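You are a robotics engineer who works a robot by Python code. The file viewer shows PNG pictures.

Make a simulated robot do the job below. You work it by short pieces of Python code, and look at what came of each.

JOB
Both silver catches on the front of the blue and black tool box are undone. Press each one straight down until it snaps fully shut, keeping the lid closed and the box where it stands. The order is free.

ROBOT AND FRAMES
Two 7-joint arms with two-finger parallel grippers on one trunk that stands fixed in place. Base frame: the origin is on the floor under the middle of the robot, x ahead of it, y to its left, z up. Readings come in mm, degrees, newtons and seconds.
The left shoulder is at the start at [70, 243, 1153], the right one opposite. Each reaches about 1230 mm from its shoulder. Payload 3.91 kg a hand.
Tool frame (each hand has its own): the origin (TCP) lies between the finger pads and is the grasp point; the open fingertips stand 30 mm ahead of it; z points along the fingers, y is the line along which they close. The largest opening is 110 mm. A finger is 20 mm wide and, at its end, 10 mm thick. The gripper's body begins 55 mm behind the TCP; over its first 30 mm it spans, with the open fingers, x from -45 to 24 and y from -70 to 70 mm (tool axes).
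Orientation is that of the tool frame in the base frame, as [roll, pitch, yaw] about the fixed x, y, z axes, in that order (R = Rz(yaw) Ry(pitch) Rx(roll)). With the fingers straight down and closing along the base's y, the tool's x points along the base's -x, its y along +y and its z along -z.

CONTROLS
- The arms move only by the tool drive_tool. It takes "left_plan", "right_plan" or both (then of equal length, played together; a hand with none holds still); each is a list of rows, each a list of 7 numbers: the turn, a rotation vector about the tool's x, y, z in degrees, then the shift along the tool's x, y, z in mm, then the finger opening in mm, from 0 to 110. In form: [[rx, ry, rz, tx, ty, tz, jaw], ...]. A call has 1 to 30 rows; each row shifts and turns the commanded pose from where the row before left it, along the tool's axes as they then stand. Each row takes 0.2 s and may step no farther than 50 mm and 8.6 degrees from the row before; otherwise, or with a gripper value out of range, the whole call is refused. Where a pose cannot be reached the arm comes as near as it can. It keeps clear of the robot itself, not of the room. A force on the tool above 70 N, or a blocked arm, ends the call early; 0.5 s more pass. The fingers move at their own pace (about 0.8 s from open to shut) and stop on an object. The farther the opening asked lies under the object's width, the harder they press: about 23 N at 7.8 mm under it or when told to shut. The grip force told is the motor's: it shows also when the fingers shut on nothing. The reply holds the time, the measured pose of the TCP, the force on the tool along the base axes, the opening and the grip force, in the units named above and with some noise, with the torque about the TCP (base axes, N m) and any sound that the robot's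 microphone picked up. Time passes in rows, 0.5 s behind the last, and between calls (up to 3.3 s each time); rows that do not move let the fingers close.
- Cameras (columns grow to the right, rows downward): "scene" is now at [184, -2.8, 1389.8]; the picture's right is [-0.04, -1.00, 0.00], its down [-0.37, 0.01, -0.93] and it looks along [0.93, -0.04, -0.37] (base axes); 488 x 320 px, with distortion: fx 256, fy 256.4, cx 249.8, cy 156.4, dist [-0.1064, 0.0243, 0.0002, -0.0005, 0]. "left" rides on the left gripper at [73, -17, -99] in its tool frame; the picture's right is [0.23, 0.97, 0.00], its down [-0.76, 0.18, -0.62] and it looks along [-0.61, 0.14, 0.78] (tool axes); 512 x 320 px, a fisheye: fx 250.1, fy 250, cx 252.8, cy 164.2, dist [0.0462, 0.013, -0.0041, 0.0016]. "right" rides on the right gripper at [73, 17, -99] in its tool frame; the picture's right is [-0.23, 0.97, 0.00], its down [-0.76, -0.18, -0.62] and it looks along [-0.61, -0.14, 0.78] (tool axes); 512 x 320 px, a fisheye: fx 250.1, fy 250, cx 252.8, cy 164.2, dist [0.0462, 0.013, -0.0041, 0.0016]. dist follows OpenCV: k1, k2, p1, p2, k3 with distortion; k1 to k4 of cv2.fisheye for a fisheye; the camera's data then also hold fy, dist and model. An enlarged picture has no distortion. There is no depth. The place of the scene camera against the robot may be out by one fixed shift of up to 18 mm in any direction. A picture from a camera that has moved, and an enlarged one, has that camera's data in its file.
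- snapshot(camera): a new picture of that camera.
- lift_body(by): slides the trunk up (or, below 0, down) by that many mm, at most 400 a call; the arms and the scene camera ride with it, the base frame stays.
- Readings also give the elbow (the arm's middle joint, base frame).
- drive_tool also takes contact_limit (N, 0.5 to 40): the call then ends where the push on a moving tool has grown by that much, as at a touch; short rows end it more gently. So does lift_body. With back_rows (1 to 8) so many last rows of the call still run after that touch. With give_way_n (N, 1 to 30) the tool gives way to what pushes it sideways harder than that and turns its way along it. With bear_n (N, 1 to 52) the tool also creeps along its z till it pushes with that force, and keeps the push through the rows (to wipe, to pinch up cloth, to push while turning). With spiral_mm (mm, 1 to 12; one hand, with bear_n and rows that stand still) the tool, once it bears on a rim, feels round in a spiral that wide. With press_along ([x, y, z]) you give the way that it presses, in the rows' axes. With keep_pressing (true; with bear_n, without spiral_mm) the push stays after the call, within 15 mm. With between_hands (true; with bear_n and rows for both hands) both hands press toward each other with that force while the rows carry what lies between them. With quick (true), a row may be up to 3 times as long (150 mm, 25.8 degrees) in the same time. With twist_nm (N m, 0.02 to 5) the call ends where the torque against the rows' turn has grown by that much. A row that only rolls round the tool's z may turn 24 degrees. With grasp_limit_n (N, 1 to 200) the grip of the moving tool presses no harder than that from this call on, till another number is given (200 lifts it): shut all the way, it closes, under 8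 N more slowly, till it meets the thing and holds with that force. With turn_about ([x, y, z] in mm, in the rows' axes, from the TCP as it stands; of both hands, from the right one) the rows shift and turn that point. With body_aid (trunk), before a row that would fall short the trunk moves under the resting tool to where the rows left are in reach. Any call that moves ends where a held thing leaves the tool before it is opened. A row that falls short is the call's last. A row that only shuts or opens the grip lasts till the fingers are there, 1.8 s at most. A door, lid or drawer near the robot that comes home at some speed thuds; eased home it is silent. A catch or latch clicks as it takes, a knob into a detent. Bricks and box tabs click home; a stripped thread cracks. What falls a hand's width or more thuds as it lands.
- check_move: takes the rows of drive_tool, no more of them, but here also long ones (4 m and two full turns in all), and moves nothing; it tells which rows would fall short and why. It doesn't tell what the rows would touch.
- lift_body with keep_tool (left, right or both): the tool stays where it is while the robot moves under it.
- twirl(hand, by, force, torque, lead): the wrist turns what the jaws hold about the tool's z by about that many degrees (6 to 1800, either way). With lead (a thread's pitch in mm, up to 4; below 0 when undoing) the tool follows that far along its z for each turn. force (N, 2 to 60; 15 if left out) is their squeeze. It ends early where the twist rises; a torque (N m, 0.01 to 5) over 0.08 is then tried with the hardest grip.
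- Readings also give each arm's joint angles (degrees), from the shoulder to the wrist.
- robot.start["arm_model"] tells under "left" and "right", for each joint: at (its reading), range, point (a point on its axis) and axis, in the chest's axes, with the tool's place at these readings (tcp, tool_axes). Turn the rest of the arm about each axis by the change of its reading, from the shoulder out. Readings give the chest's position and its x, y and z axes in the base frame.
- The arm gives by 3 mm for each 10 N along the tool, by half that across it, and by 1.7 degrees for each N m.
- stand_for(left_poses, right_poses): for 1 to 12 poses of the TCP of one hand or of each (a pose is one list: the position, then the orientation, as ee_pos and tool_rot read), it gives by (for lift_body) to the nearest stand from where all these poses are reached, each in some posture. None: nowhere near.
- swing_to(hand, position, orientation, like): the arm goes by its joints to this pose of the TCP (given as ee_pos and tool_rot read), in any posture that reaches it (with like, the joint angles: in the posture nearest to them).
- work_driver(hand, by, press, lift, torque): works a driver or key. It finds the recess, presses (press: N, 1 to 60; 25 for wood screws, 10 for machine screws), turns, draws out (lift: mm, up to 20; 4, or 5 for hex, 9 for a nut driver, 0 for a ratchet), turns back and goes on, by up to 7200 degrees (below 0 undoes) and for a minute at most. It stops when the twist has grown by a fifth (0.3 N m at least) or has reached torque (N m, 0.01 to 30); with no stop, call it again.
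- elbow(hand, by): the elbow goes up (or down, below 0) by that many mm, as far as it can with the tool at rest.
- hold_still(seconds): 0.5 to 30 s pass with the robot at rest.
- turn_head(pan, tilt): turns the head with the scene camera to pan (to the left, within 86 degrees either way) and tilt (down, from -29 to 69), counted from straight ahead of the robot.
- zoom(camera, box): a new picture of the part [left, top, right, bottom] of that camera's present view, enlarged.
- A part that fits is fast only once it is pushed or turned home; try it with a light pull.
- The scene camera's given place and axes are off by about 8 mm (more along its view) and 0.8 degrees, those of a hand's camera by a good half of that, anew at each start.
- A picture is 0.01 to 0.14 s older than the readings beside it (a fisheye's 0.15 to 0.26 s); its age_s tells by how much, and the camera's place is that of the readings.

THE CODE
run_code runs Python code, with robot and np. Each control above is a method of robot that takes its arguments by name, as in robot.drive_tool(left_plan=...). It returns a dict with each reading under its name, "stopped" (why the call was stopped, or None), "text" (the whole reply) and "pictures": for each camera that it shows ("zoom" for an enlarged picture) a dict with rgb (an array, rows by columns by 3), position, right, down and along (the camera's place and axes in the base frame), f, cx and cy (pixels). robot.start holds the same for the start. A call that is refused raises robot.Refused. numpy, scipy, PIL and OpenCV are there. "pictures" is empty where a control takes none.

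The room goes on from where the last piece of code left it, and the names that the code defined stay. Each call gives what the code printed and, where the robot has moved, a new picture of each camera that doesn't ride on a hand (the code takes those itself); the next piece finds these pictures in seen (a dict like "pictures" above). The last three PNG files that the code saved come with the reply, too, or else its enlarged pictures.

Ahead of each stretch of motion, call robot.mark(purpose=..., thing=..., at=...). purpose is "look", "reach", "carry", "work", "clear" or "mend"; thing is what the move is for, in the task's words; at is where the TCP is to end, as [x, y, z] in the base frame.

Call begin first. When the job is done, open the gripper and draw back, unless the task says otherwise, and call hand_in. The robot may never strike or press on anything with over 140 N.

Request:
begin()

```text
The code runs in /workdir/runs/start0.
clock: 0.0
left_ee_pos: [797.4, 437.2, 1226.1]
left_tool_rot: [179.9, -0.1, -180.0]
left_ft_force: [-0.6, 0.6, 0.1]
left_wrist_torque: [-0.01, 0.02, -0.02]
left_gripper_width: 110.3
left_grasp_force: 0.0
left_joint angles: [97.0, 55.7, -69.9, 90.1, 94.0, -115.4, 35.9]
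left_elbow: [397.3, 671.3, 1207.1]
right_ee_pos: [831.7, -198.4, 1258.6]
right_tool_rot: [-179.9, -0.1, -180.0]
right_ft_force: [0.9, -0.8, 0.0]
right_wrist_torque: [0.02, 0.01, -0.01]
right_gripper_width: 109.8
right_grasp_force: 0.1
right_joint angles: [99.0, 36.4, -69.8, 86.7, -84.0, 115.4, -127.1]
right_elbow: [516.4, -538.2, 1236.6]
trunk travel left (down, up): [-598.0, 342.0]
chest position: [11.7, 1.4, 1152.3]
chest axes: [[0.9999, 0.0, -0.0104], [0.0, 1.0, -0.0015], [0.0104, 0.0015, 0.9999]]
head pan, tilt: [-2.3, 21.1]
at 0 s; pictures: scene
```

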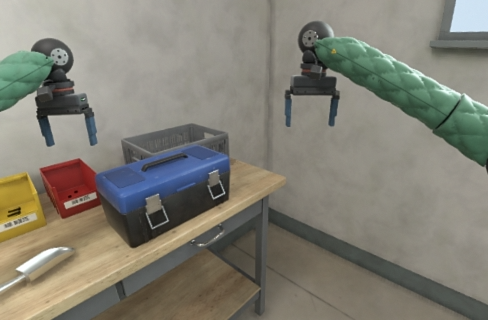

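```python
from PIL import Image
import json
print(robot.start.keys())
print({k:v for k,v in robot.start['pictures']['scene'].items() if k!='rgb'})
def save(p,name): Image.fromarray(p['rgb']).save(name)
def info(p): return {k:v for k,v in p.items() if k!='rgb'}
z0=robot.zoom(camera='scene',box=[80,120,250,260])['pictures']['zoom']; print(info(z0), z0['rgb'].shape)
z1=robot.zoom(camera='scene',box=[125,180,190,240])['pictures']['zoom']; print(info(z1), z1['rgb'].shape)
z2=robot.zoom(camera='scene',box=[185,155,250,215])['pictures']['zoom']; print(info(z2), z2['rgb'].shape)
save(z0,'z0.png');save(z1,'z1.png');save(z2,'z2.png')
print(robot.start['arm_model'])
```

```text
dict_keys(['stopped', 'text', 'clock', 'left_ee_pos', 'left_tool_rot', 'left_ft_force', 'left_wrist_torque', 'left_gripper_width', 'left_grasp_force', 'left_joint angles', 'left_elbow', 'right_ee_pos', 'right_tool_rot', 'right_ft_force', 'right_wrist_torque', 'right_gripper_width', 'right_grasp_force', 'right_joint angles', 'right_elbow', 'trunk travel left (down, up)', 'chest position', 'chest axes', 'head pan, tilt', 'pictures', 'arm_model'])
{'position': array([ 184. ,   -2.8, 1389.8]), 'right': array([-0.0404, -0.9992,  0.0019]), 'down': array([-0.3692,  0.0132, -0.9293]), 'along': array([ 0.9285, -0.0382, -0.3694]), 'f': 256.0, 'cx': 249.8, 'cy': 156.4, 'fy': 256.4, 'dist': array([-0.1064,  0.0243,  0.0002, -0.0005,  0.    ]), 'model': 'radial', 'age_s': 0.049}
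{'position': array([ 184. ,   -2.8, 1389.8]), 'right': array([-0.0404, -0.9992,  0.0019]), 'down': array([-0.3692,  0.0132, -0.9293]), 'along': array([ 0.9285, -0.0382, -0.3694]), 'f': 554.5, 'cx': 439.3, 'cy': 82.6, 'age_s': 0.049} (321, 488, 3)
{'position': array([ 184. ,   -2.8, 1389.8]), 'right': array([-0.0404, -0.9992,  0.0019]), 'down': array([-0.3692,  0.0132, -0.9293]), 'along': array([ 0.9285, -0.0382, -0.3694]), 'f': 1309.9, 'cx': 728.5, 'cy': -121.6, 'age_s': 0.049} (321, 488, 3)
{'position': array([ 184. ,   -2.8, 1389.8]), 'right': array([-0.0404, -0.9992,  0.0019]), 'down': array([-0.3692,  0.0132, -0.9293]), 'along': array([ 0.9285, -0.0382, -0.3694]), 'f': 1355.8, 'cx': 416.9, 'cy': 7.2, 'age_s': 0.049} (321, 488, 3)
{'left': {'at': [96.96, 55.75, -69.85, 90.11, 93.99, -115.44, 35.94], 'range': [[-66.0, 170.0], [-23.0, 147.0], [-147.0, 147.0], [2.0, 144.0], [-164.0, 164.0], [-115.0, 115.0], [-172.0, 172.0]], 'point': [[58.0, 154.2, 1.6], [58.0, 240.8, 1.7], [148.5, 374.9, 13.9], [386.6, 668.1, 58.9], [522.8, 614.0, 132.4], [768.2, 433.9, 282.6], [769.3, 434.0, 227.7]], 'axis': [[0.0, -1.0, -0.0015], [-0.1316, -0.0015, 0.9913], [-0.5579, -0.8265, -0.0753], [0.4057, -0.1925, -0.8935], [-0.7229, 0.5306, -0.4426], [-0.5862, -0.8101, -0.0138], [-0.0199, -0.0026, 0.9998]], 'slides': [False, False, False, False, False, False, False], 'tcp': [772.0, 434.4, 92.7], 'tool_axes': [[-0.9998, -0.0008, -0.0199], [-0.0009, 1.0, 0.0026], [0.0199, 0.0026, -0.9998]]}, 'right': {'at': [99.01, 36.44, -69.84, 86.75, -84.02, 115.41, -127.09], 'range': [[-66.0, 170.0], [-23.0, 147.0], [-147.0, 147.0], [2.0, 144.0], [-164.0, 164.0], [-115.0, 115.0], [-172.0, 172.0]], 'point': [[58.0, -157.6, 1.1], [58.0, -244.2, 1.0], [186.7, -340.6, 22.7], [505.2, -537.5, 89.3], [619.3, -446.1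, 163.7], [801.4, -201.9, 313.4], [802.5, -201.8, 258.4]], 'axis': [[0.0, -1.0, -0.0015], [0.167, 0.0015, -0.986], [0.7932, -0.5941, 0.1334], [-0.3585, -0.2786, 0.891], [0.5364, 0.7196, 0.4409], [-0.7972, 0.6035, -0.0152], [0.02, 0.0013, -0.9998]], 'slides': [False, False, False, False, False, False, False], 'tcp': [805.1, -201.6, 123.4], 'tool_axes': [[-0.9998, 0.0005, -0.02], [0.0005, 1.0, 0.0013], [0.02, 0.0013, -0.9998]]}}
at 0 s; pictures: z0.png, z1.png, z2.png
```

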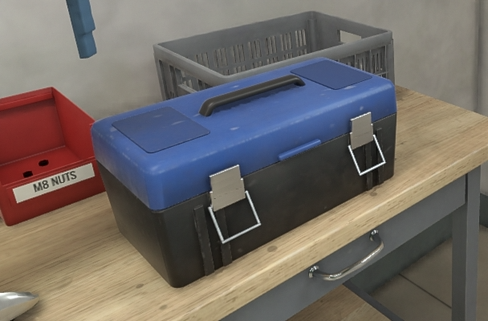

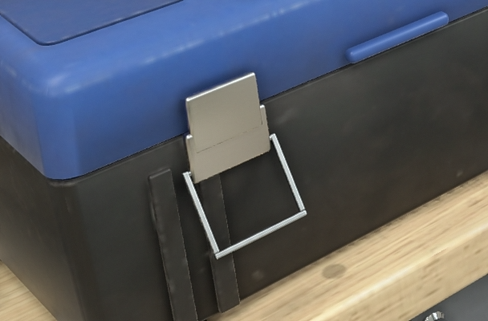

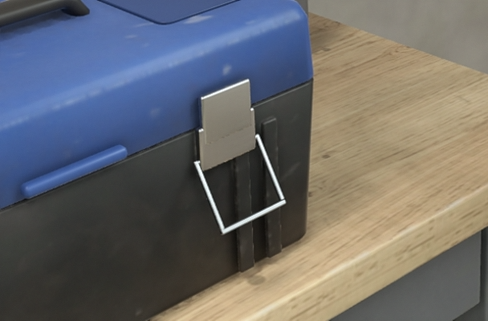

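```python
L0=robot.snapshot(camera='left')['pictures']['left']; R0=robot.snapshot(camera='right')['pictures']['right']
print(info(L0));print(info(R0))
def up(p,name,k=2): Image.fromarray(p['rgb']).resize((p['rgb'].shape[1]*k,p['rgb'].shape[0]*k),Image.LANCZOS).save(name)
up(L0,'L0.png');up(R0,'R0.png')
S0=robot.snapshot(camera='scene')['pictures']['scene'];up(S0,'S0.png')
```

```text
{'position': array([ 725.4,  421.1, 1325. ]), 'right': array([-0.2262,  0.9741,  0.0014]), 'down': array([0.7634, 0.1763, 0.6215]), 'along': array([ 0.6051,  0.1416, -0.7834]), 'f': 250.1, 'cx': 252.8, 'cy': 164.2, 'fy': 250.0, 'dist': array([ 0.0462,  0.013 , -0.0041,  0.0016]), 'model': 'fisheye', 'age_s': 0.209}
{'position': array([ 759.5, -180. , 1356.9]), 'right': array([ 0.2261,  0.9741, -0.0028]), 'down': array([ 0.7627, -0.1753,  0.6225]), 'along': array([ 0.6059, -0.143 , -0.7826]), 'f': 250.1, 'cx': 252.8, 'cy': 164.2, 'fy': 250.0, 'dist': array([ 0.0462,  0.013 , -0.0041,  0.0016]), 'model': 'fisheye', 'age_s': 0.201}
at 0 s; pictures: L0.png, R0.png, S0.png
```

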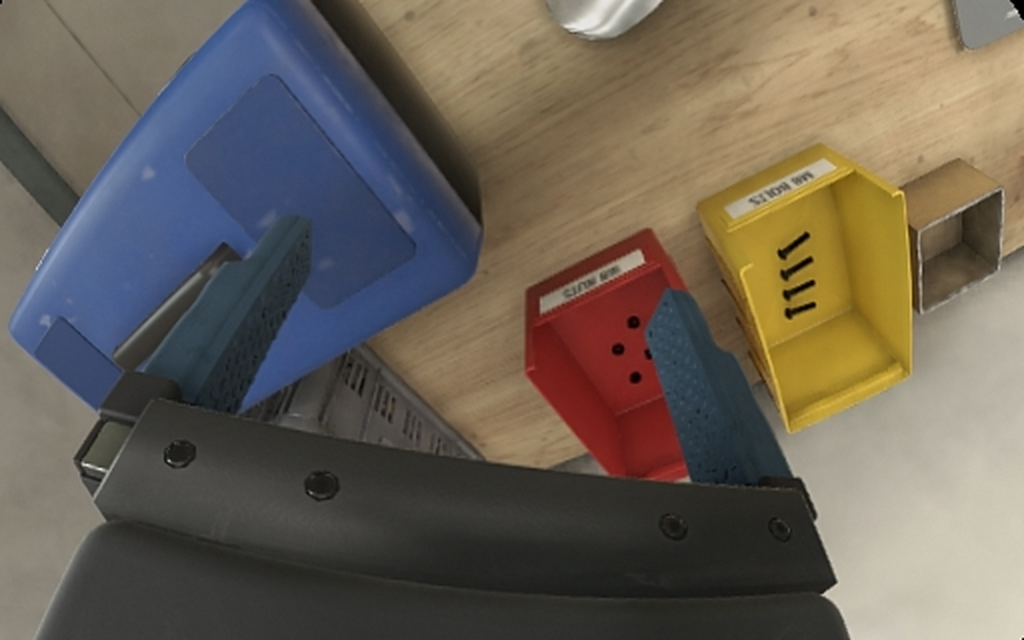

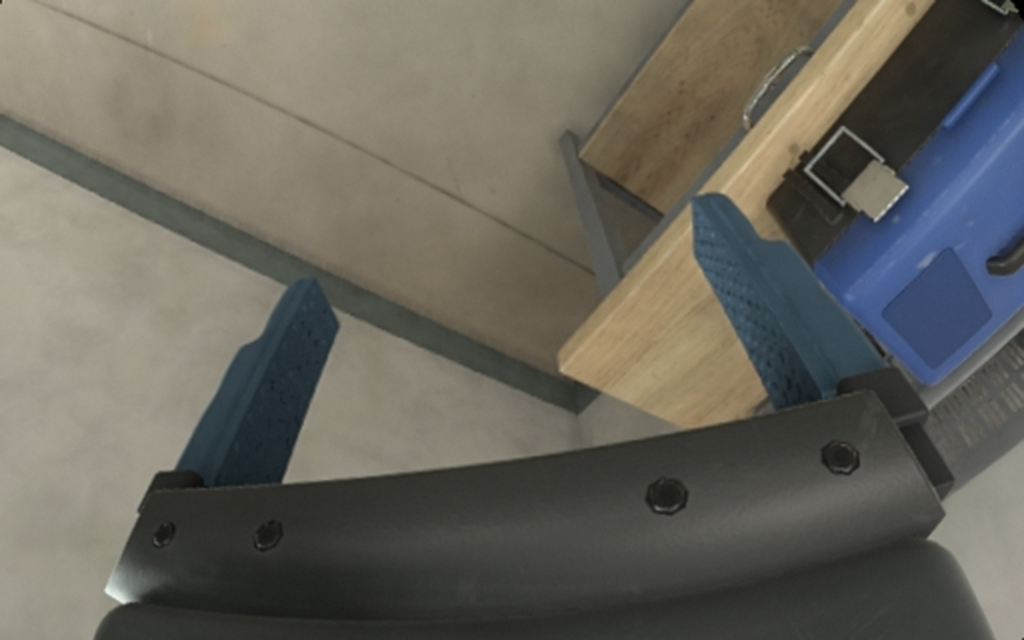

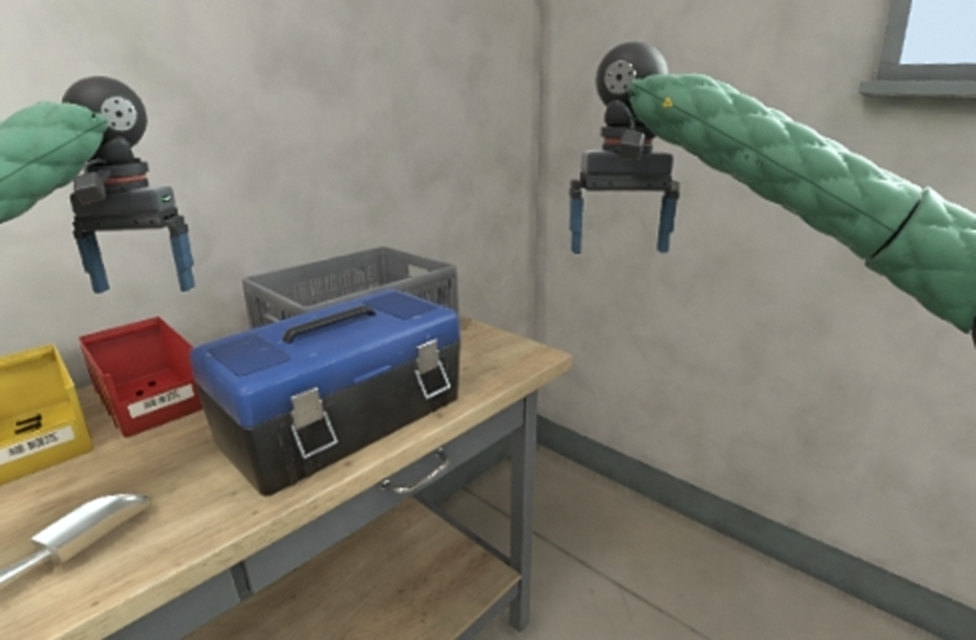

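```python
zr=robot.zoom(camera='right',box=[385,50,470,120])['pictures']['zoom'];print(info(zr),zr['rgb'].shape)
zs2=robot.zoom(camera='scene',box=[195,165,240,205])['pictures']['zoom'];print(info(zs2))
zs1=robot.zoom(camera='scene',box=[135,190,180,232])['pictures']['zoom'];print(info(zs1))
up(zr,'zr.png');up(zs2,'zs2.png');up(zs1,'zs1.png')
```

```text
{'position': array([ 759.5, -180. , 1356.9]), 'right': array([ 0.2261,  0.9741, -0.0028]), 'down': array([ 0.7627, -0.1753,  0.6225]), 'along': array([ 0.6059, -0.143 , -0.7826]), 'f': 824.8, 'cx': -478.9, 'cy': 596.4, 'age_s': 0.201} (512, 512, 3)
{'position': array([ 184. ,   -2.8, 1389.8]), 'right': array([-0.0404, -0.9992,  0.0019]), 'down': array([-0.3692,  0.0132, -0.9293]), 'along': array([ 0.9285, -0.0382, -0.3694]), 'f': 2040.0, 'cx': 503.1, 'cy': -68.6, 'age_s': 0.049}
{'position': array([ 184. ,   -2.8, 1389.8]), 'right': array([-0.0404, -0.9992,  0.0019]), 'down': array([-0.3692,  0.0132, -0.9293]), 'along': array([ 0.9285, -0.0382, -0.3694]), 'f': 1868.5, 'cx': 932.6, 'cy': -247.0, 'age_s': 0.049}
at 0 s; pictures: zr.png, zs2.png, zs1.png
```

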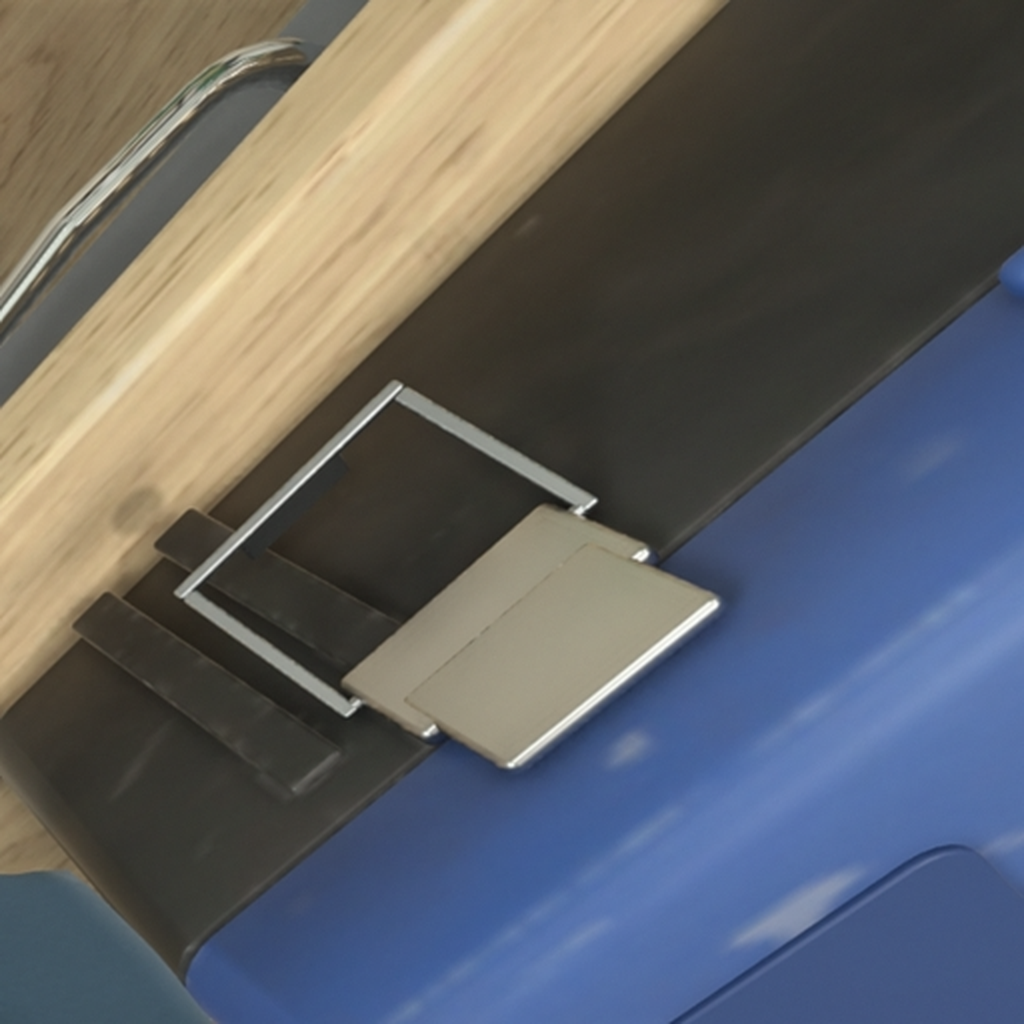

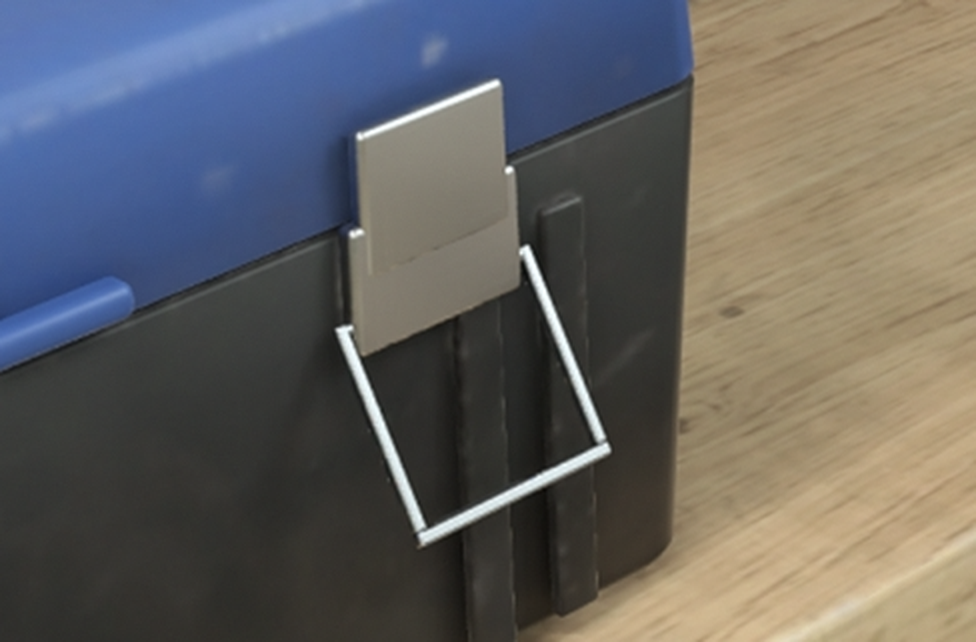

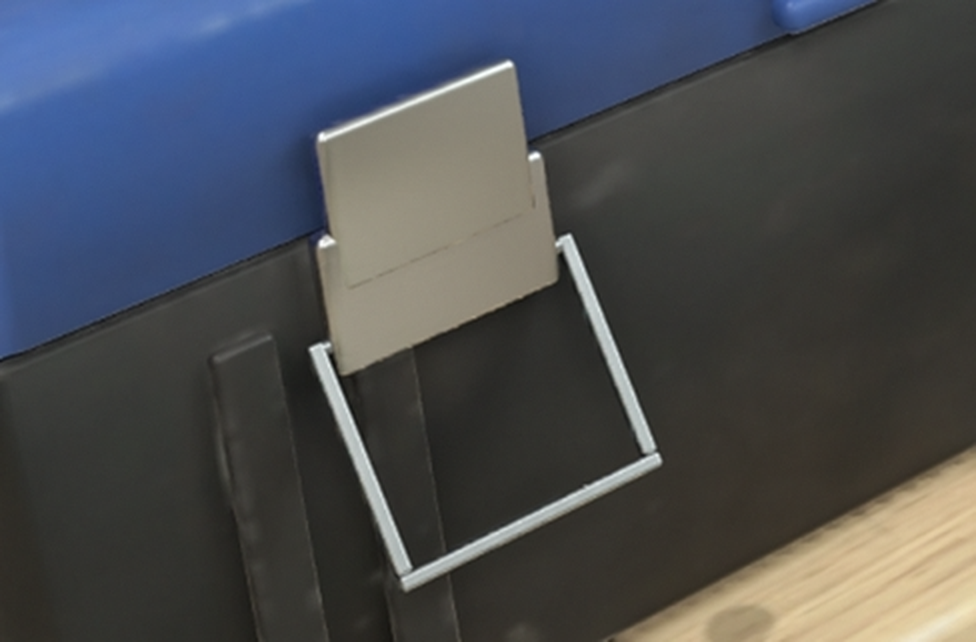

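```python
import cv2
np.set_printoptions(precision=1,suppress=True)
def ray(p,u,v,k=1):
    u=(u+0.5)/k-0.5; v=(v+0.5)/k-0.5
    f=p['f'];fy=p.get('fy',f)
    if 'dist' in p:
        K=np.array([[f,0,p['cx']],[0,fy,p['cy']],[0,0,1.]])
        pt=np.array([[[u,v]]],float)
        if p['model']=='fisheye': x,y=cv2.fisheye.undistortPoints(pt,K,np.array(p['dist'],float))[0,0]
        else: x,y=cv2.undistortPoints(pt,K,np.array(p['dist'],float))[0,0]
    else: x=(u-p['cx'])/f;y=(v-p['cy'])/fy
    d=p['along']+x*p['right']+y*p['down']
    return np.array(p['position'],float),d/np.linalg.norm(d)
def tri(*rs):
    A=np.zeros((3,3));b=np.zeros(3)
    for o,d in rs:
        M=np.eye(3)-np.outer(d,d);A+=M;b+=M@o
    P=np.linalg.solve(A,b)
    return P,[round(float(np.linalg.norm(np.cross(P-o,d))),1) for o,d in rs]
names=['topL','topR','midL','midR','botL','botR','hinL','hinR','endL','endR']
a=[(361,135),(498,82),(355,232),(511,168),(363,356),(520,287),(343,330),(526,249),(421,541),(607,449)]
b=[(718,602),(508,767),(648,553),(430,737),(545,505),(342,683),(592,502),(350,712),(398,385),(180,594)]
PR={}
for n,p,q in zip(names,a,b):
    PR[n],e=tri(ray(zs2,*p,2),ray(zr,*q,2));print(n,PR[n],e)
```

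```text
topL [ 933.2   99.8 1039. ] [5.2, 5.2]
topR [ 962.8   74.4 1036.2] [4.7, 4.7]
midL [ 931.3  101.9 1017.9] [5.0, 5.0]
midR [ 965.1   73.  1015.1] [4.8, 4.8]
botL [930.3 101.7 989.6] [4.6, 4.6]
botR [964.3  72.  986.8] [4.3, 4.3]
hinL [928.4 105.2 996.8] [4.7, 4.7]
hinR [968.1  70.6 993.9] [4.2, 4.2]
endL [911.4  89.3 955.9] [3.6, 3.6]
endR [951.4  53.2 953.2] [3.1, 3.1]
at 0 s; pictures: none, as the robot has not moved
```

```python
def zoomavg(cam,box,n=4):
    ps=[robot.zoom(camera=cam,box=box)['pictures']['zoom'] for i in range(n)]
    p=dict(ps[0]);p['rgb']=np.mean([q['rgb'].astype(float) for q in ps],0).round().astype(np.uint8);return p
def gam(p,g=0.55):
    q=dict(p);q['rgb']=(255*(p['rgb']/255.)**g).astype(np.uint8);return q
za=zoomavg('right',[395,55,460,115]);up(gam(za),'a.png')
zb=zoomavg('right',[470,0,512,35]);up(gam(zb),'b.png')
zc=zoomavg('left',[0,10,120,170]);up(gam(zc,0.8),'c.png')
```

```text
at 0 s; pictures: a.png, b.png, c.png
```

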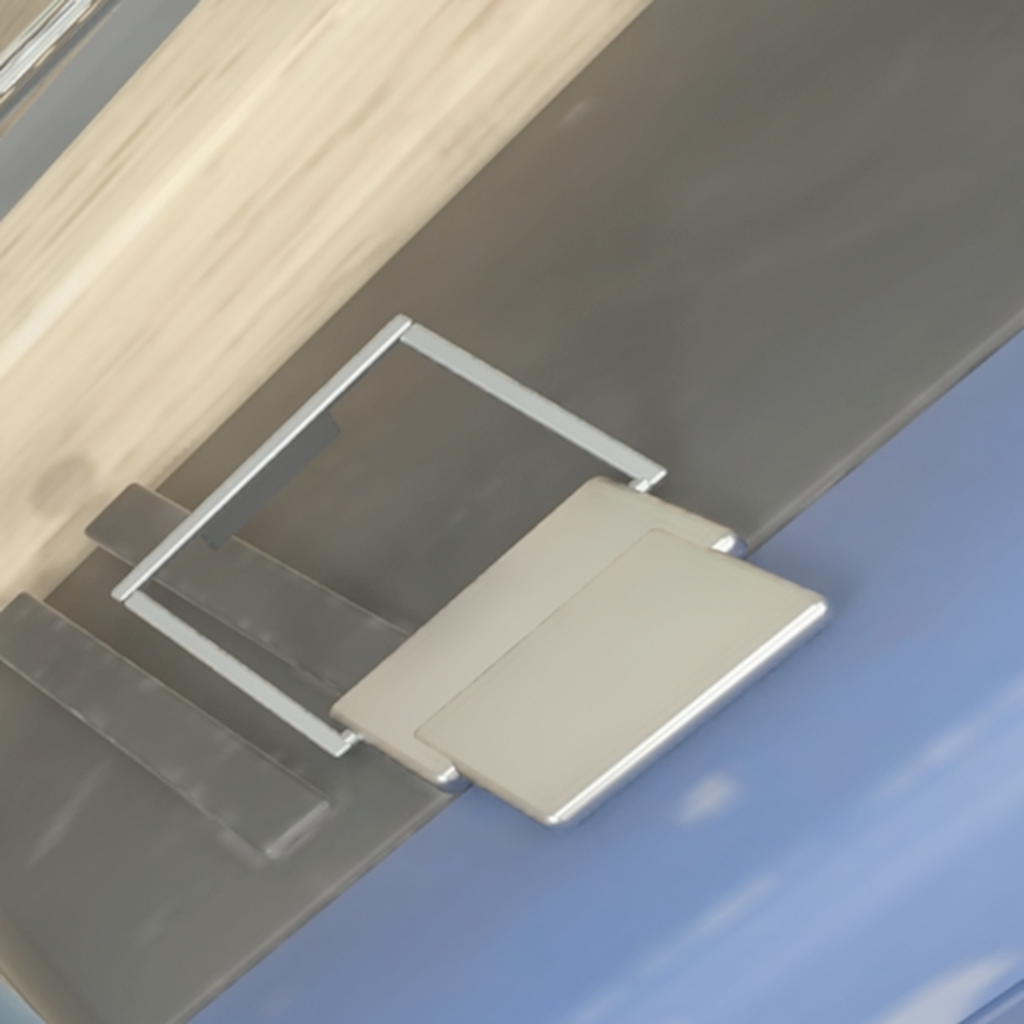

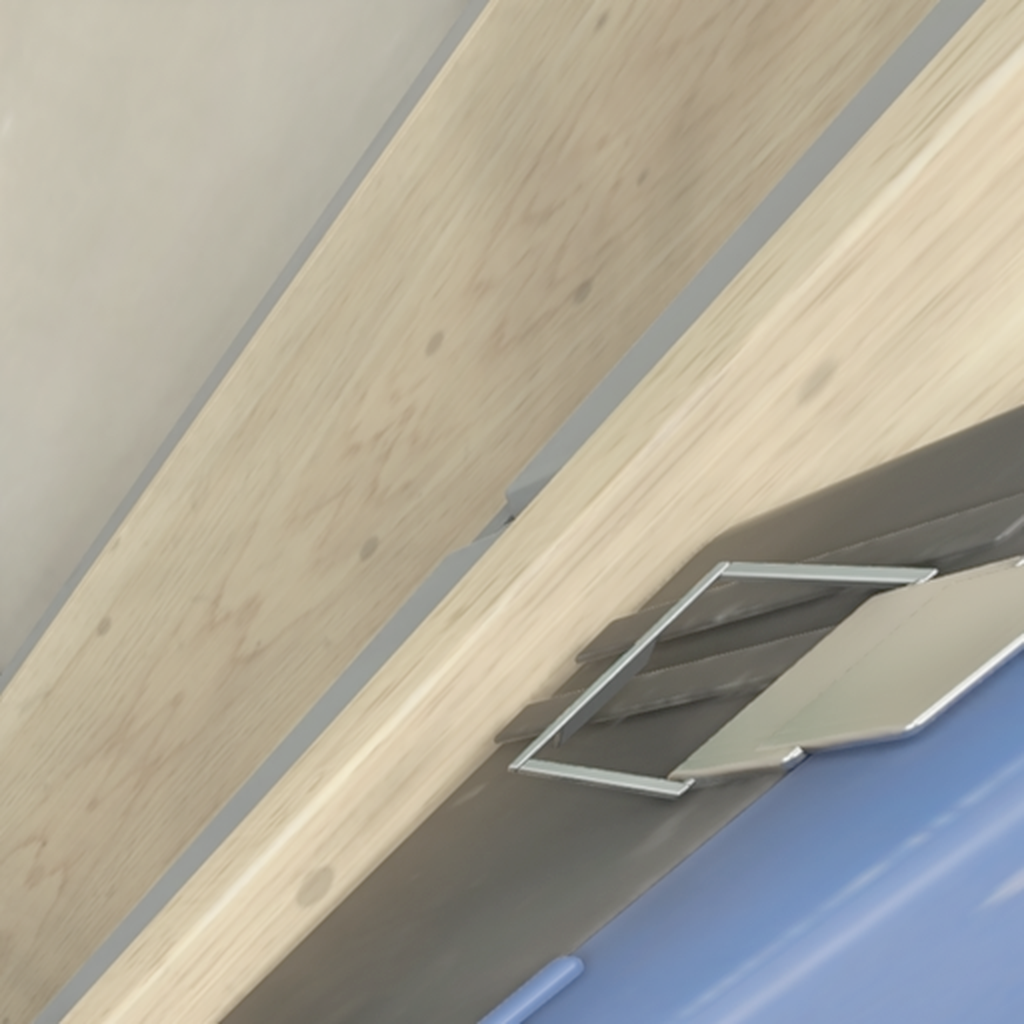

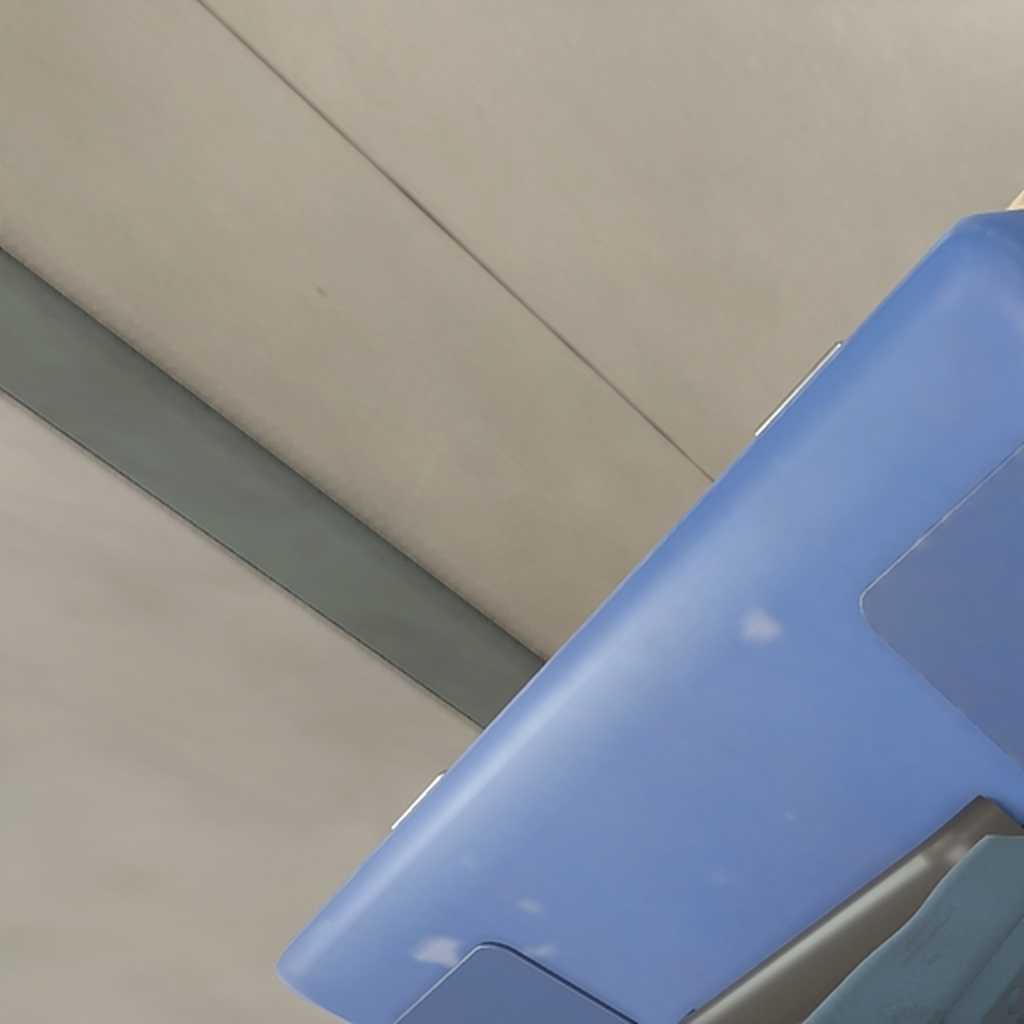

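```python
zfR=zoomavg('scene',[275,70,350,135]);up(gam(zfR,.8),'a.png')
zfL=zoomavg('scene',[28,90,108,155]);up(gam(zfL,.8),'b.png')
zbx=zoomavg('scene',[90,140,240,250]);up(gam(zbx,.8),'c.png',3)
```

```text
at 0 s; pictures: a.png, b.png, c.png
```

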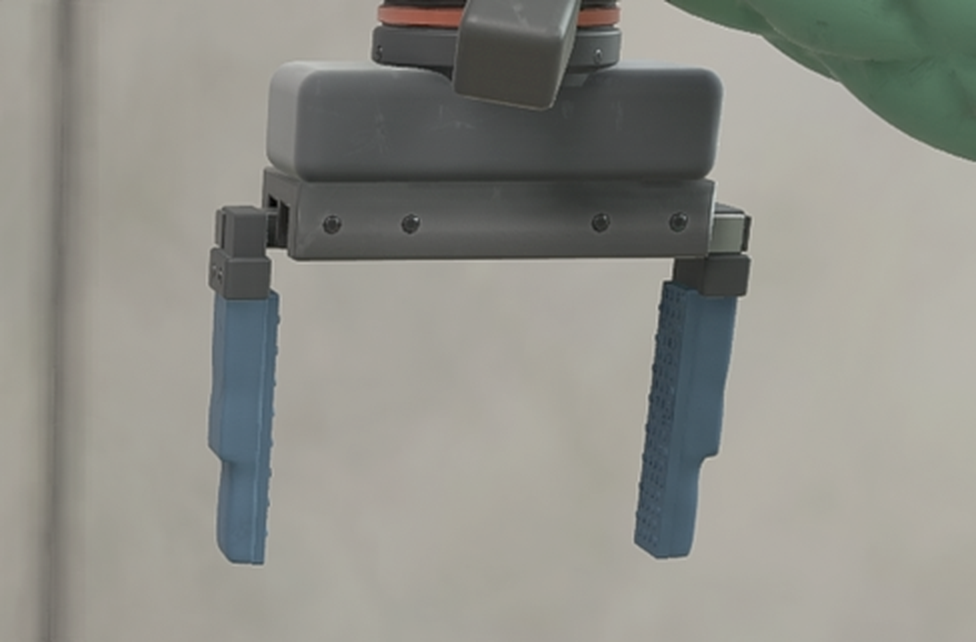

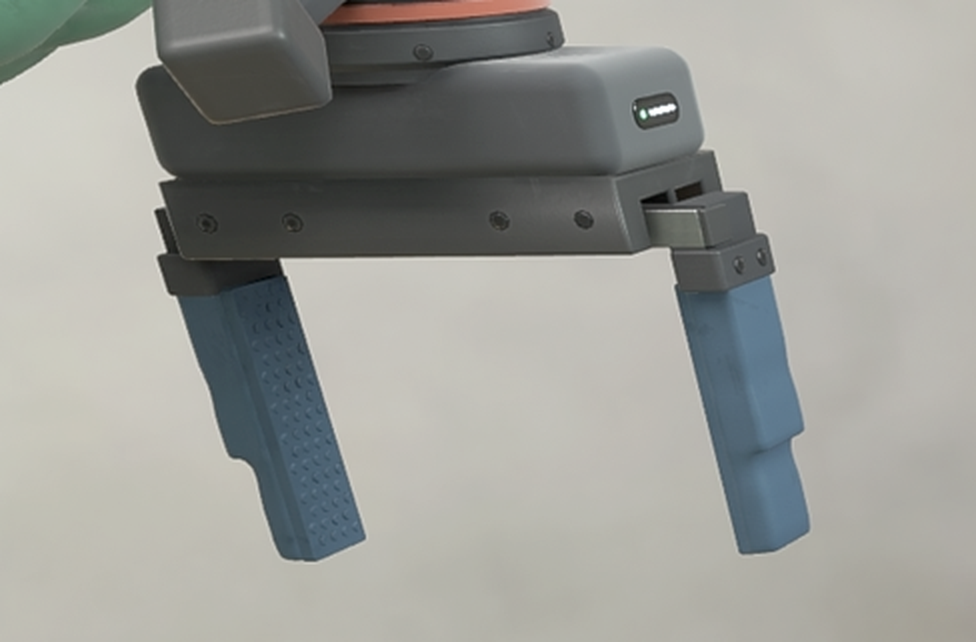

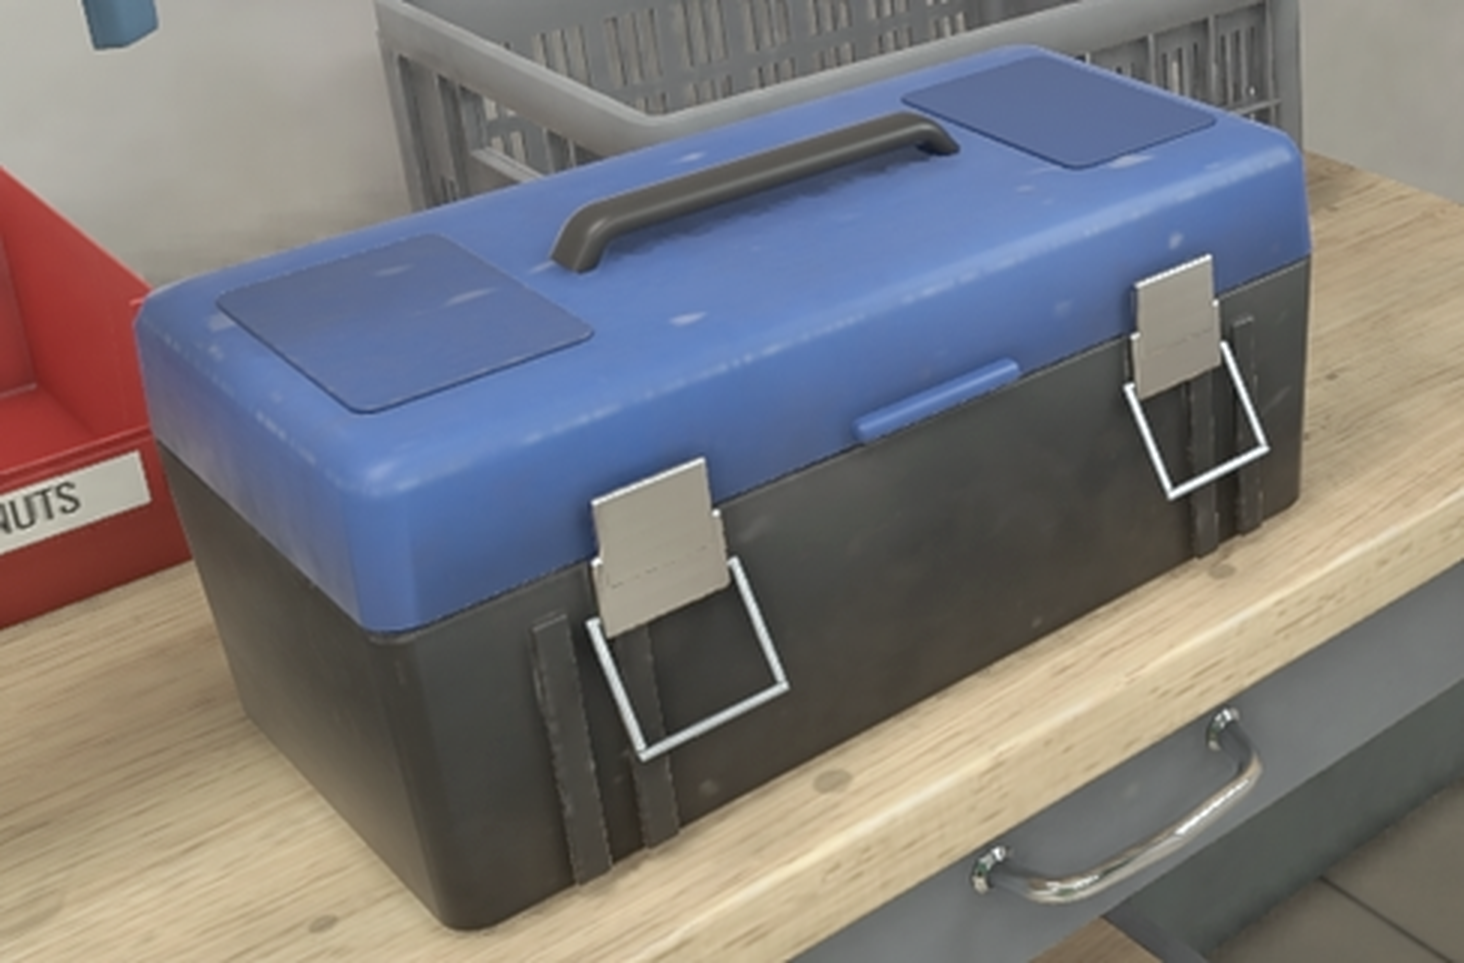

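```python
from scipy.spatial.transform import Rotation as Rot
def Rm(rpy): return Rot.from_euler('xyz',rpy,degrees=True).as_matrix()
def proj(p,P,k=1):
    d=np.array(P,float)-p['position'];x,y,z=d@p['right'],d@p['down'],d@p['along']
    f=p['f'];fy=p.get('fy',f)
    if 'dist' in p:
        K=np.array([[f,0,p['cx']],[0,fy,p['cy']],[0,0,1.]])
        if p['model']=='fisheye': uv=cv2.fisheye.distortPoints(np.array([[[x/z,y/z]]]),K,np.array(p['dist'],float))[0,0]
        else: uv=cv2.projectPoints(np.array([[x,y,z]]),np.zeros(3),np.zeros(3),K,np.array(p['dist'],float))[0][0,0]
    else: uv=np.array([f*x/z+p['cx'],fy*y/z+p['cy']])
    return (uv+.5)*k-.5
st=robot.start
for h,z in (('right',zfR),('left',zfL)):
    T=np.array(st[h+'_ee_pos']);R=Rm(st[h+'_tool_rot'])
    for q in [(10,55,30),(-10,55,30),(10,-55,30),(-10,-55,30)]:
        print(h,q,proj(z,T+R@np.array(q),2))
zt1=zoomavg('right',[125,125,185,185]);up(gam(zt1,.7),'a.png')
zt2=zoomavg('right',[330,85,390,145]);up(gam(zt2,.7),'b.png')
T=np.array(st['right_ee_pos']);R=Rm(st['right_tool_rot'])
for q in [(10,55,30),(-10,55,30),(10,-55,30),(-10,-55,30)]:
    print(q,proj(zt2 if q[1]>0 else zt1,T+R@np.array(q),2))
print(R.T@(R0['position']-T))
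```

```text
right (10, 55, 30) [301.5 522.1]
right (-10, 55, 30) [286.9 504.5]
right (10, -55, 30) [704.5 518.1]
right (-10, -55, 30) [678.9 500.7]
left (10, 55, 30) [275.4 517.9]
left (-10, 55, 30) [330.5 494.9]
left (10, -55, 30) [703.7 514.1]
left (-10, -55, 30) [745.9 491.3]
(10, 55, 30) [198.7 260.4]
(-10, 55, 30) [197.6 699.7]
(10, -55, 30) [629.2 178.7]
(-10, -55, 30) [838.7 562. ]
[ 72.4  18.2 -98.2]
at 0 s; pictures: a.png, b.png
```

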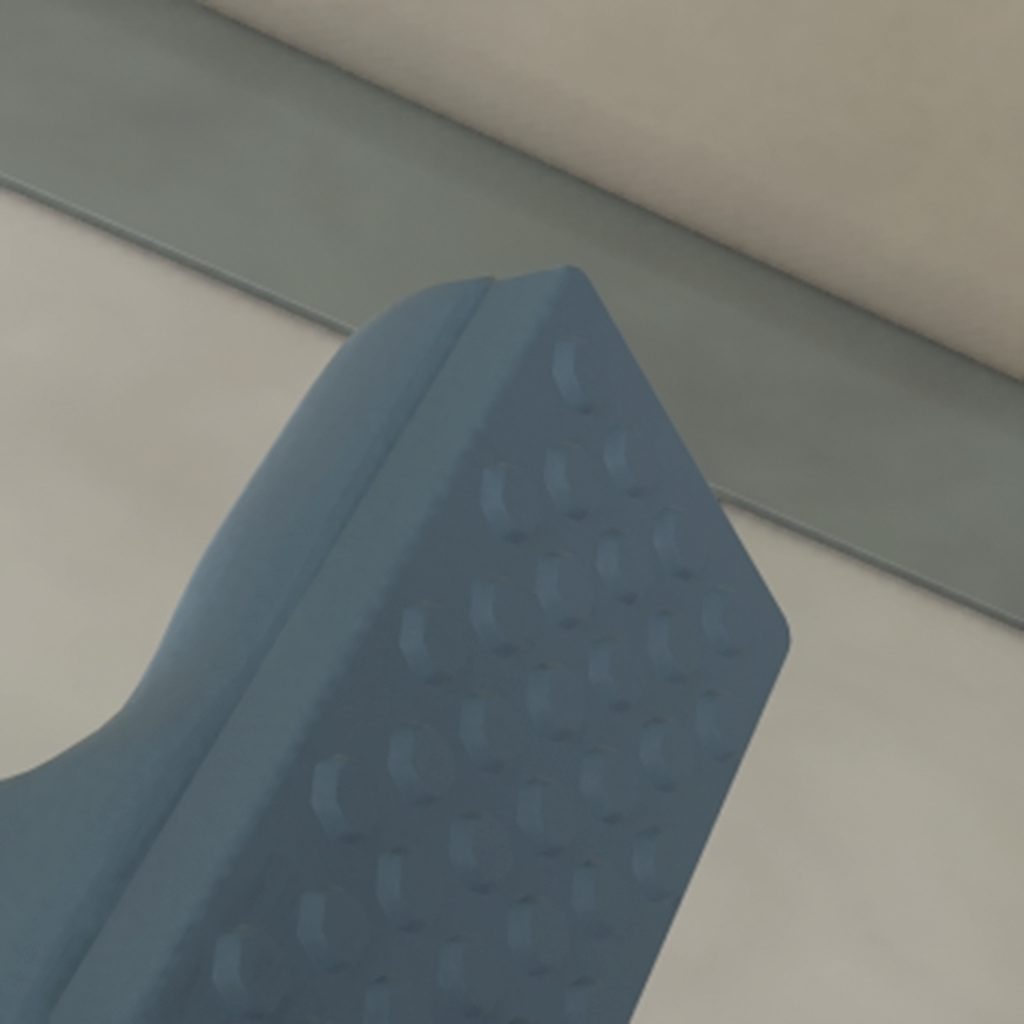

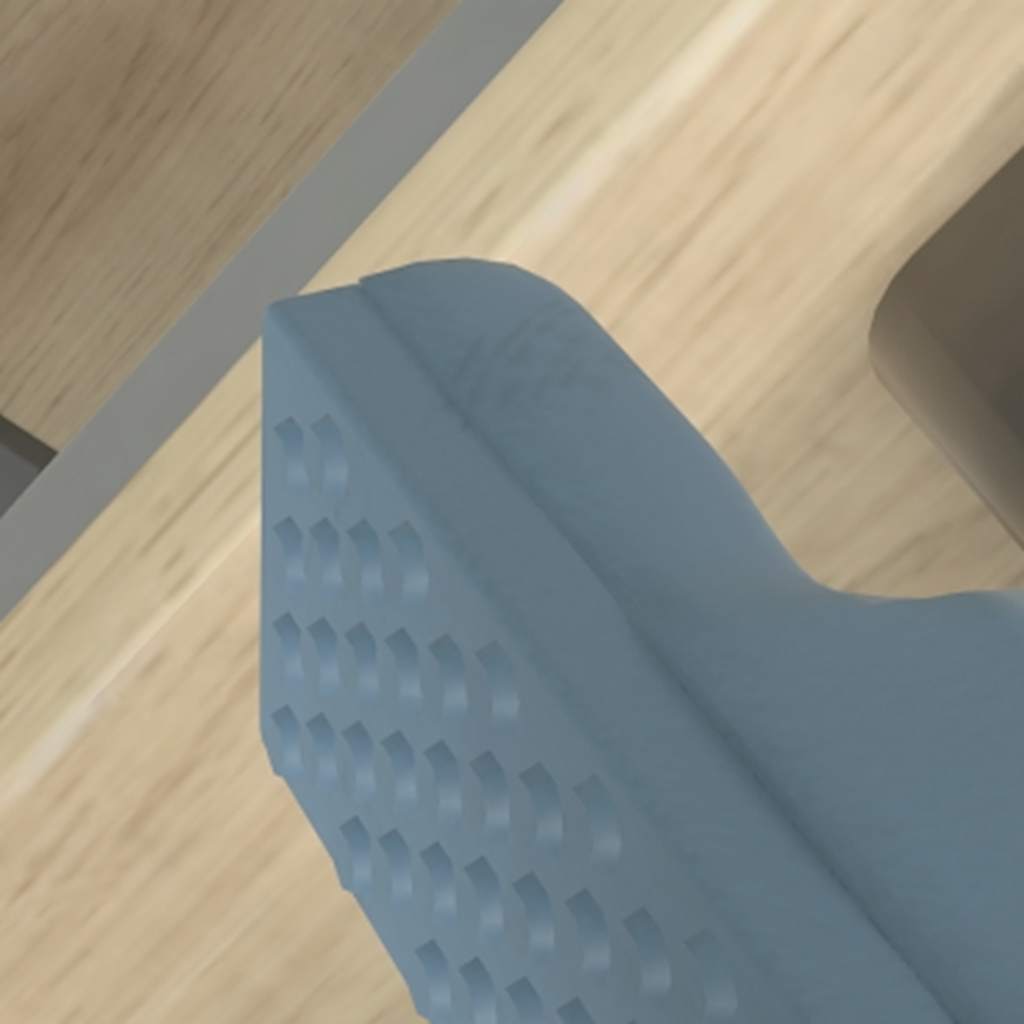

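```python
from scipy.optimize import least_squares
# params: name:(init,sigma or None)
P0=dict(ox=(850,None),oy=(170,None),oz=(995,None),yaw=(-41,None),c=(125,None),
 wt=(19.5,None),zt=(42,None),nt=(0,3),wm=(22,None),zm=(21,None),nm=(0,3),wb=(22.5,None),zb=(-7,None),wh=(26,None),nh=(0,5),we=(27,None),Lp=(48,None),aL=(30,None),aR=(30,None),
 fy=(55.5,1),fz=(30,.5),fx=(10,.5),sx=(22,5),sy1=(25,5),sy2=(45,5),sz=(-63,5))
for c,sp,sr in (('s',15,.8),('r',4,.5),('l',4,.5)):
    for i in range(3): P0[c+'p%d'%i]=(0,sp);P0[c+'r%d'%i]=(0,sr)
def corr(p,c,m):
    q=dict(p);A=np.stack([p['right'],p['down'],p['along']],1)
    q['position']=p['position']+A@np.array([m[c+'p%d'%i] for i in range(3)])
    A2=A@Rot.from_rotvec([m[c+'r%d'%i] for i in range(3)],degrees=True).as_matrix()
    q['right'],q['down'],q['along']=A2.T;return q
def frame(m):
    y=np.radians(m['yaw']);e=np.array([np.cos(y),np.sin(y),0]);n=np.array([np.sin(y),-np.cos(y),0])
    return np.array([m['ox'],m['oy'],m['oz']]),e,n,np.array([0,0,1.])
def cpt(m,side,name,ang=None):
    O,e,n,z=frame(m);s=-1 if name[-1]=='L' else 1;c=m['c']*(-1 if side=='L' else 1);k=name[:3]
    a=np.radians(m[ang or 'a'+side])
    w,nn,zz=dict(top=(m['wt'],m['nt'],m['zt']),mid=(m['wm'],m['nm'],m['zm']),bot=(m['wb'],0,m['zb']),hin=(m['wh'],m['nh'],0),end=(m['we'],m['nh']+m['Lp']*np.sin(a),-m['Lp']*np.cos(a)))[k]
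    return O+e*(c+s*w)+n*nn+z*zz
def hpt(s,h,f): 
    T=np.array(s[h+'_ee_pos']);R=Rm(s[h+'_tool_rot']);return lambda m:T+R@np.array(f(m))
obs=[]
def addc(p,c,side,d,k=2,sg=2,ang=None):
    for n,uv in d.items(): obs.append((p,c,(lambda m,n=n:cpt(m,side,n,ang)),uv,k,sg,side+n))
addc(zs2,'s','R',dict(zip(names,a)));addc(zr,'r','R',dict(zip(names,b)),sg=3)
addc(zs1,'s','L',dict(zip(names,[(322,136),(511,64),(325,240),(537,155),(343,376),(557,281),(317,349),(566,239),(405,585),(659,459)])))
addc(zb,'r','L',dict(endL=(724,566),endR=(513,768),hinL=(932,573),hinR=(682,792),botR=(672,776),topR=(915,728),midR=(797,757)),sg=4)
def tip(sx,sy): return lambda m:(sx*m['fx'],sy*m['fy'],m['fz'])
for p,c,h,s,uv,sg in [(zfR,'s','right',(1,1),(263,564),3),(zfR,'s','right',(1,-1),(657,558),3),(zfR,'s','right',(-1,-1),(635,542),3),
  (zfL,'s','left',(1,1),(315,561),3),(zfL,'s','left',(-1,1),(366,539),3),(zfL,'s','left',(1,-1),(740,554),3),
  (zt1,'r','right',(1,-1),(577,262),8),(zt1,'r','right',(-1,-1),(794,635),8),(zt2,'r','right',(1,1),(264,303),8),(zt2,'r','right',(-1,1),(260,735),10)]:
    obs.append((p,c,hpt(st,h,tip(*s)),uv,2,sg,h+'tip'))
scr=[lambda m:(m['sx'],-m['sy2'],m['sz']),lambda m:(m['sx'],-m['sy1'],m['sz']),lambda m:(m['sx'],m['sy1'],m['sz']),lambda m:(m['sx'],m['sy2'],m['sz'])]
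for p,c,h,uvs in [(R0,'r','right',[(163,533),(268,535),(666,496),(840,457)]),(zfR,'s','right',[(679,221),(601,223),(410,224),(332,224)]),(L0,'l','left',[(179,453),(322,485),(673,526),(779,528)]),(zfL,'s','left',[(584,219),(499,220),(292,222),(207,222)])]:
    for f,uv in zip(scr,uvs): obs.append((p,c,hpt(st,h,f),uv,2,3,h+'screw'))
def fit(verbose=True):
    keys=list(P0)
    def res(x):
        m=dict(zip(keys,x));r=[]
        for p,c,f,uv,k,sg,_ in obs: r+=list((proj(corr(p,c,m),f(m),k)-uv)/sg)
        r+=[(m[k]-P0[k][0])/P0[k][1] for k in keys if P0[k][1]]
        return np.array(r)
    s=least_squares(res,[P0[k][0] for k in keys]);m=dict(zip(keys,s.x));sd=np.sqrt(np.diag(np.linalg.pinv(s.jac.T@s.jac)))
    if verbose:
        print('rms',np.sqrt(np.mean(s.fun**2)));print(', '.join('%s %.1f±%.1f'%(k,m[k],d) for k,d in zip(keys,sd)))
        for i,o in enumerate(obs):
            if np.abs(s.fun[2*i:2*i+2]).max()>2: print(o[1],o[-1],s.fun[2*i:2*i+2])
    return m
m=fit()
for s in 'LR': print(s,(cpt(m,s,'endL')+cpt(m,s,'endR'))/2,(cpt(m,s,'hinL')+cpt(m,s,'hinR'))/2)
```

```text
rms 0.4502309377903309
ox 866.4±1.6, oy 159.1±0.6, oz 1002.9±1.4, yaw -44.9±0.2, c 111.9±0.2, wt 18.8±0.2, zt 42.6±0.4, nt 0.1±0.5, wm 21.4±0.2, zm 21.6±0.4, nm -0.3±0.5, wb 21.9±0.2, zb -7.2±0.4, wh 25.6±0.2, nh -1.3±0.5, we 26.4±0.2, Lp 47.0±0.3, aL 29.5±0.9, aR 29.3±0.8, fy 55.9±0.2, fz 30.0±0.5, fx 9.7±0.2, sx 23.3±0.5, sy1 25.2±0.2, sy2 46.0±0.3, sz -64.2±0.6, sp0 -1.1±2.6, sr0 0.7±0.1, sp1 -1.2±1.8, sr1 0.5±0.2, sp2 -23.2±1.0, sr2 0.2±0.1, rp0 0.9±0.4, rr0 -0.2±0.2, rp1 -3.5±0.5, rr1 -0.4±0.1, rp2 4.1±0.7, rr2 0.2±0.1, lp0 4.0±0.7, lr0 0.0±0.5, lp1 -6.3±0.7, lr1 0.2±0.4, lp2 -6.1±0.9, lr2 0.1±0.3
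L [771.8 222.7 962.1] [ 788.2  239.1 1002.9]
R [930.3  64.8 962. ] [ 946.5   81.  1002.9]
at 0 s; pictures: none, as the robot has not moved
```

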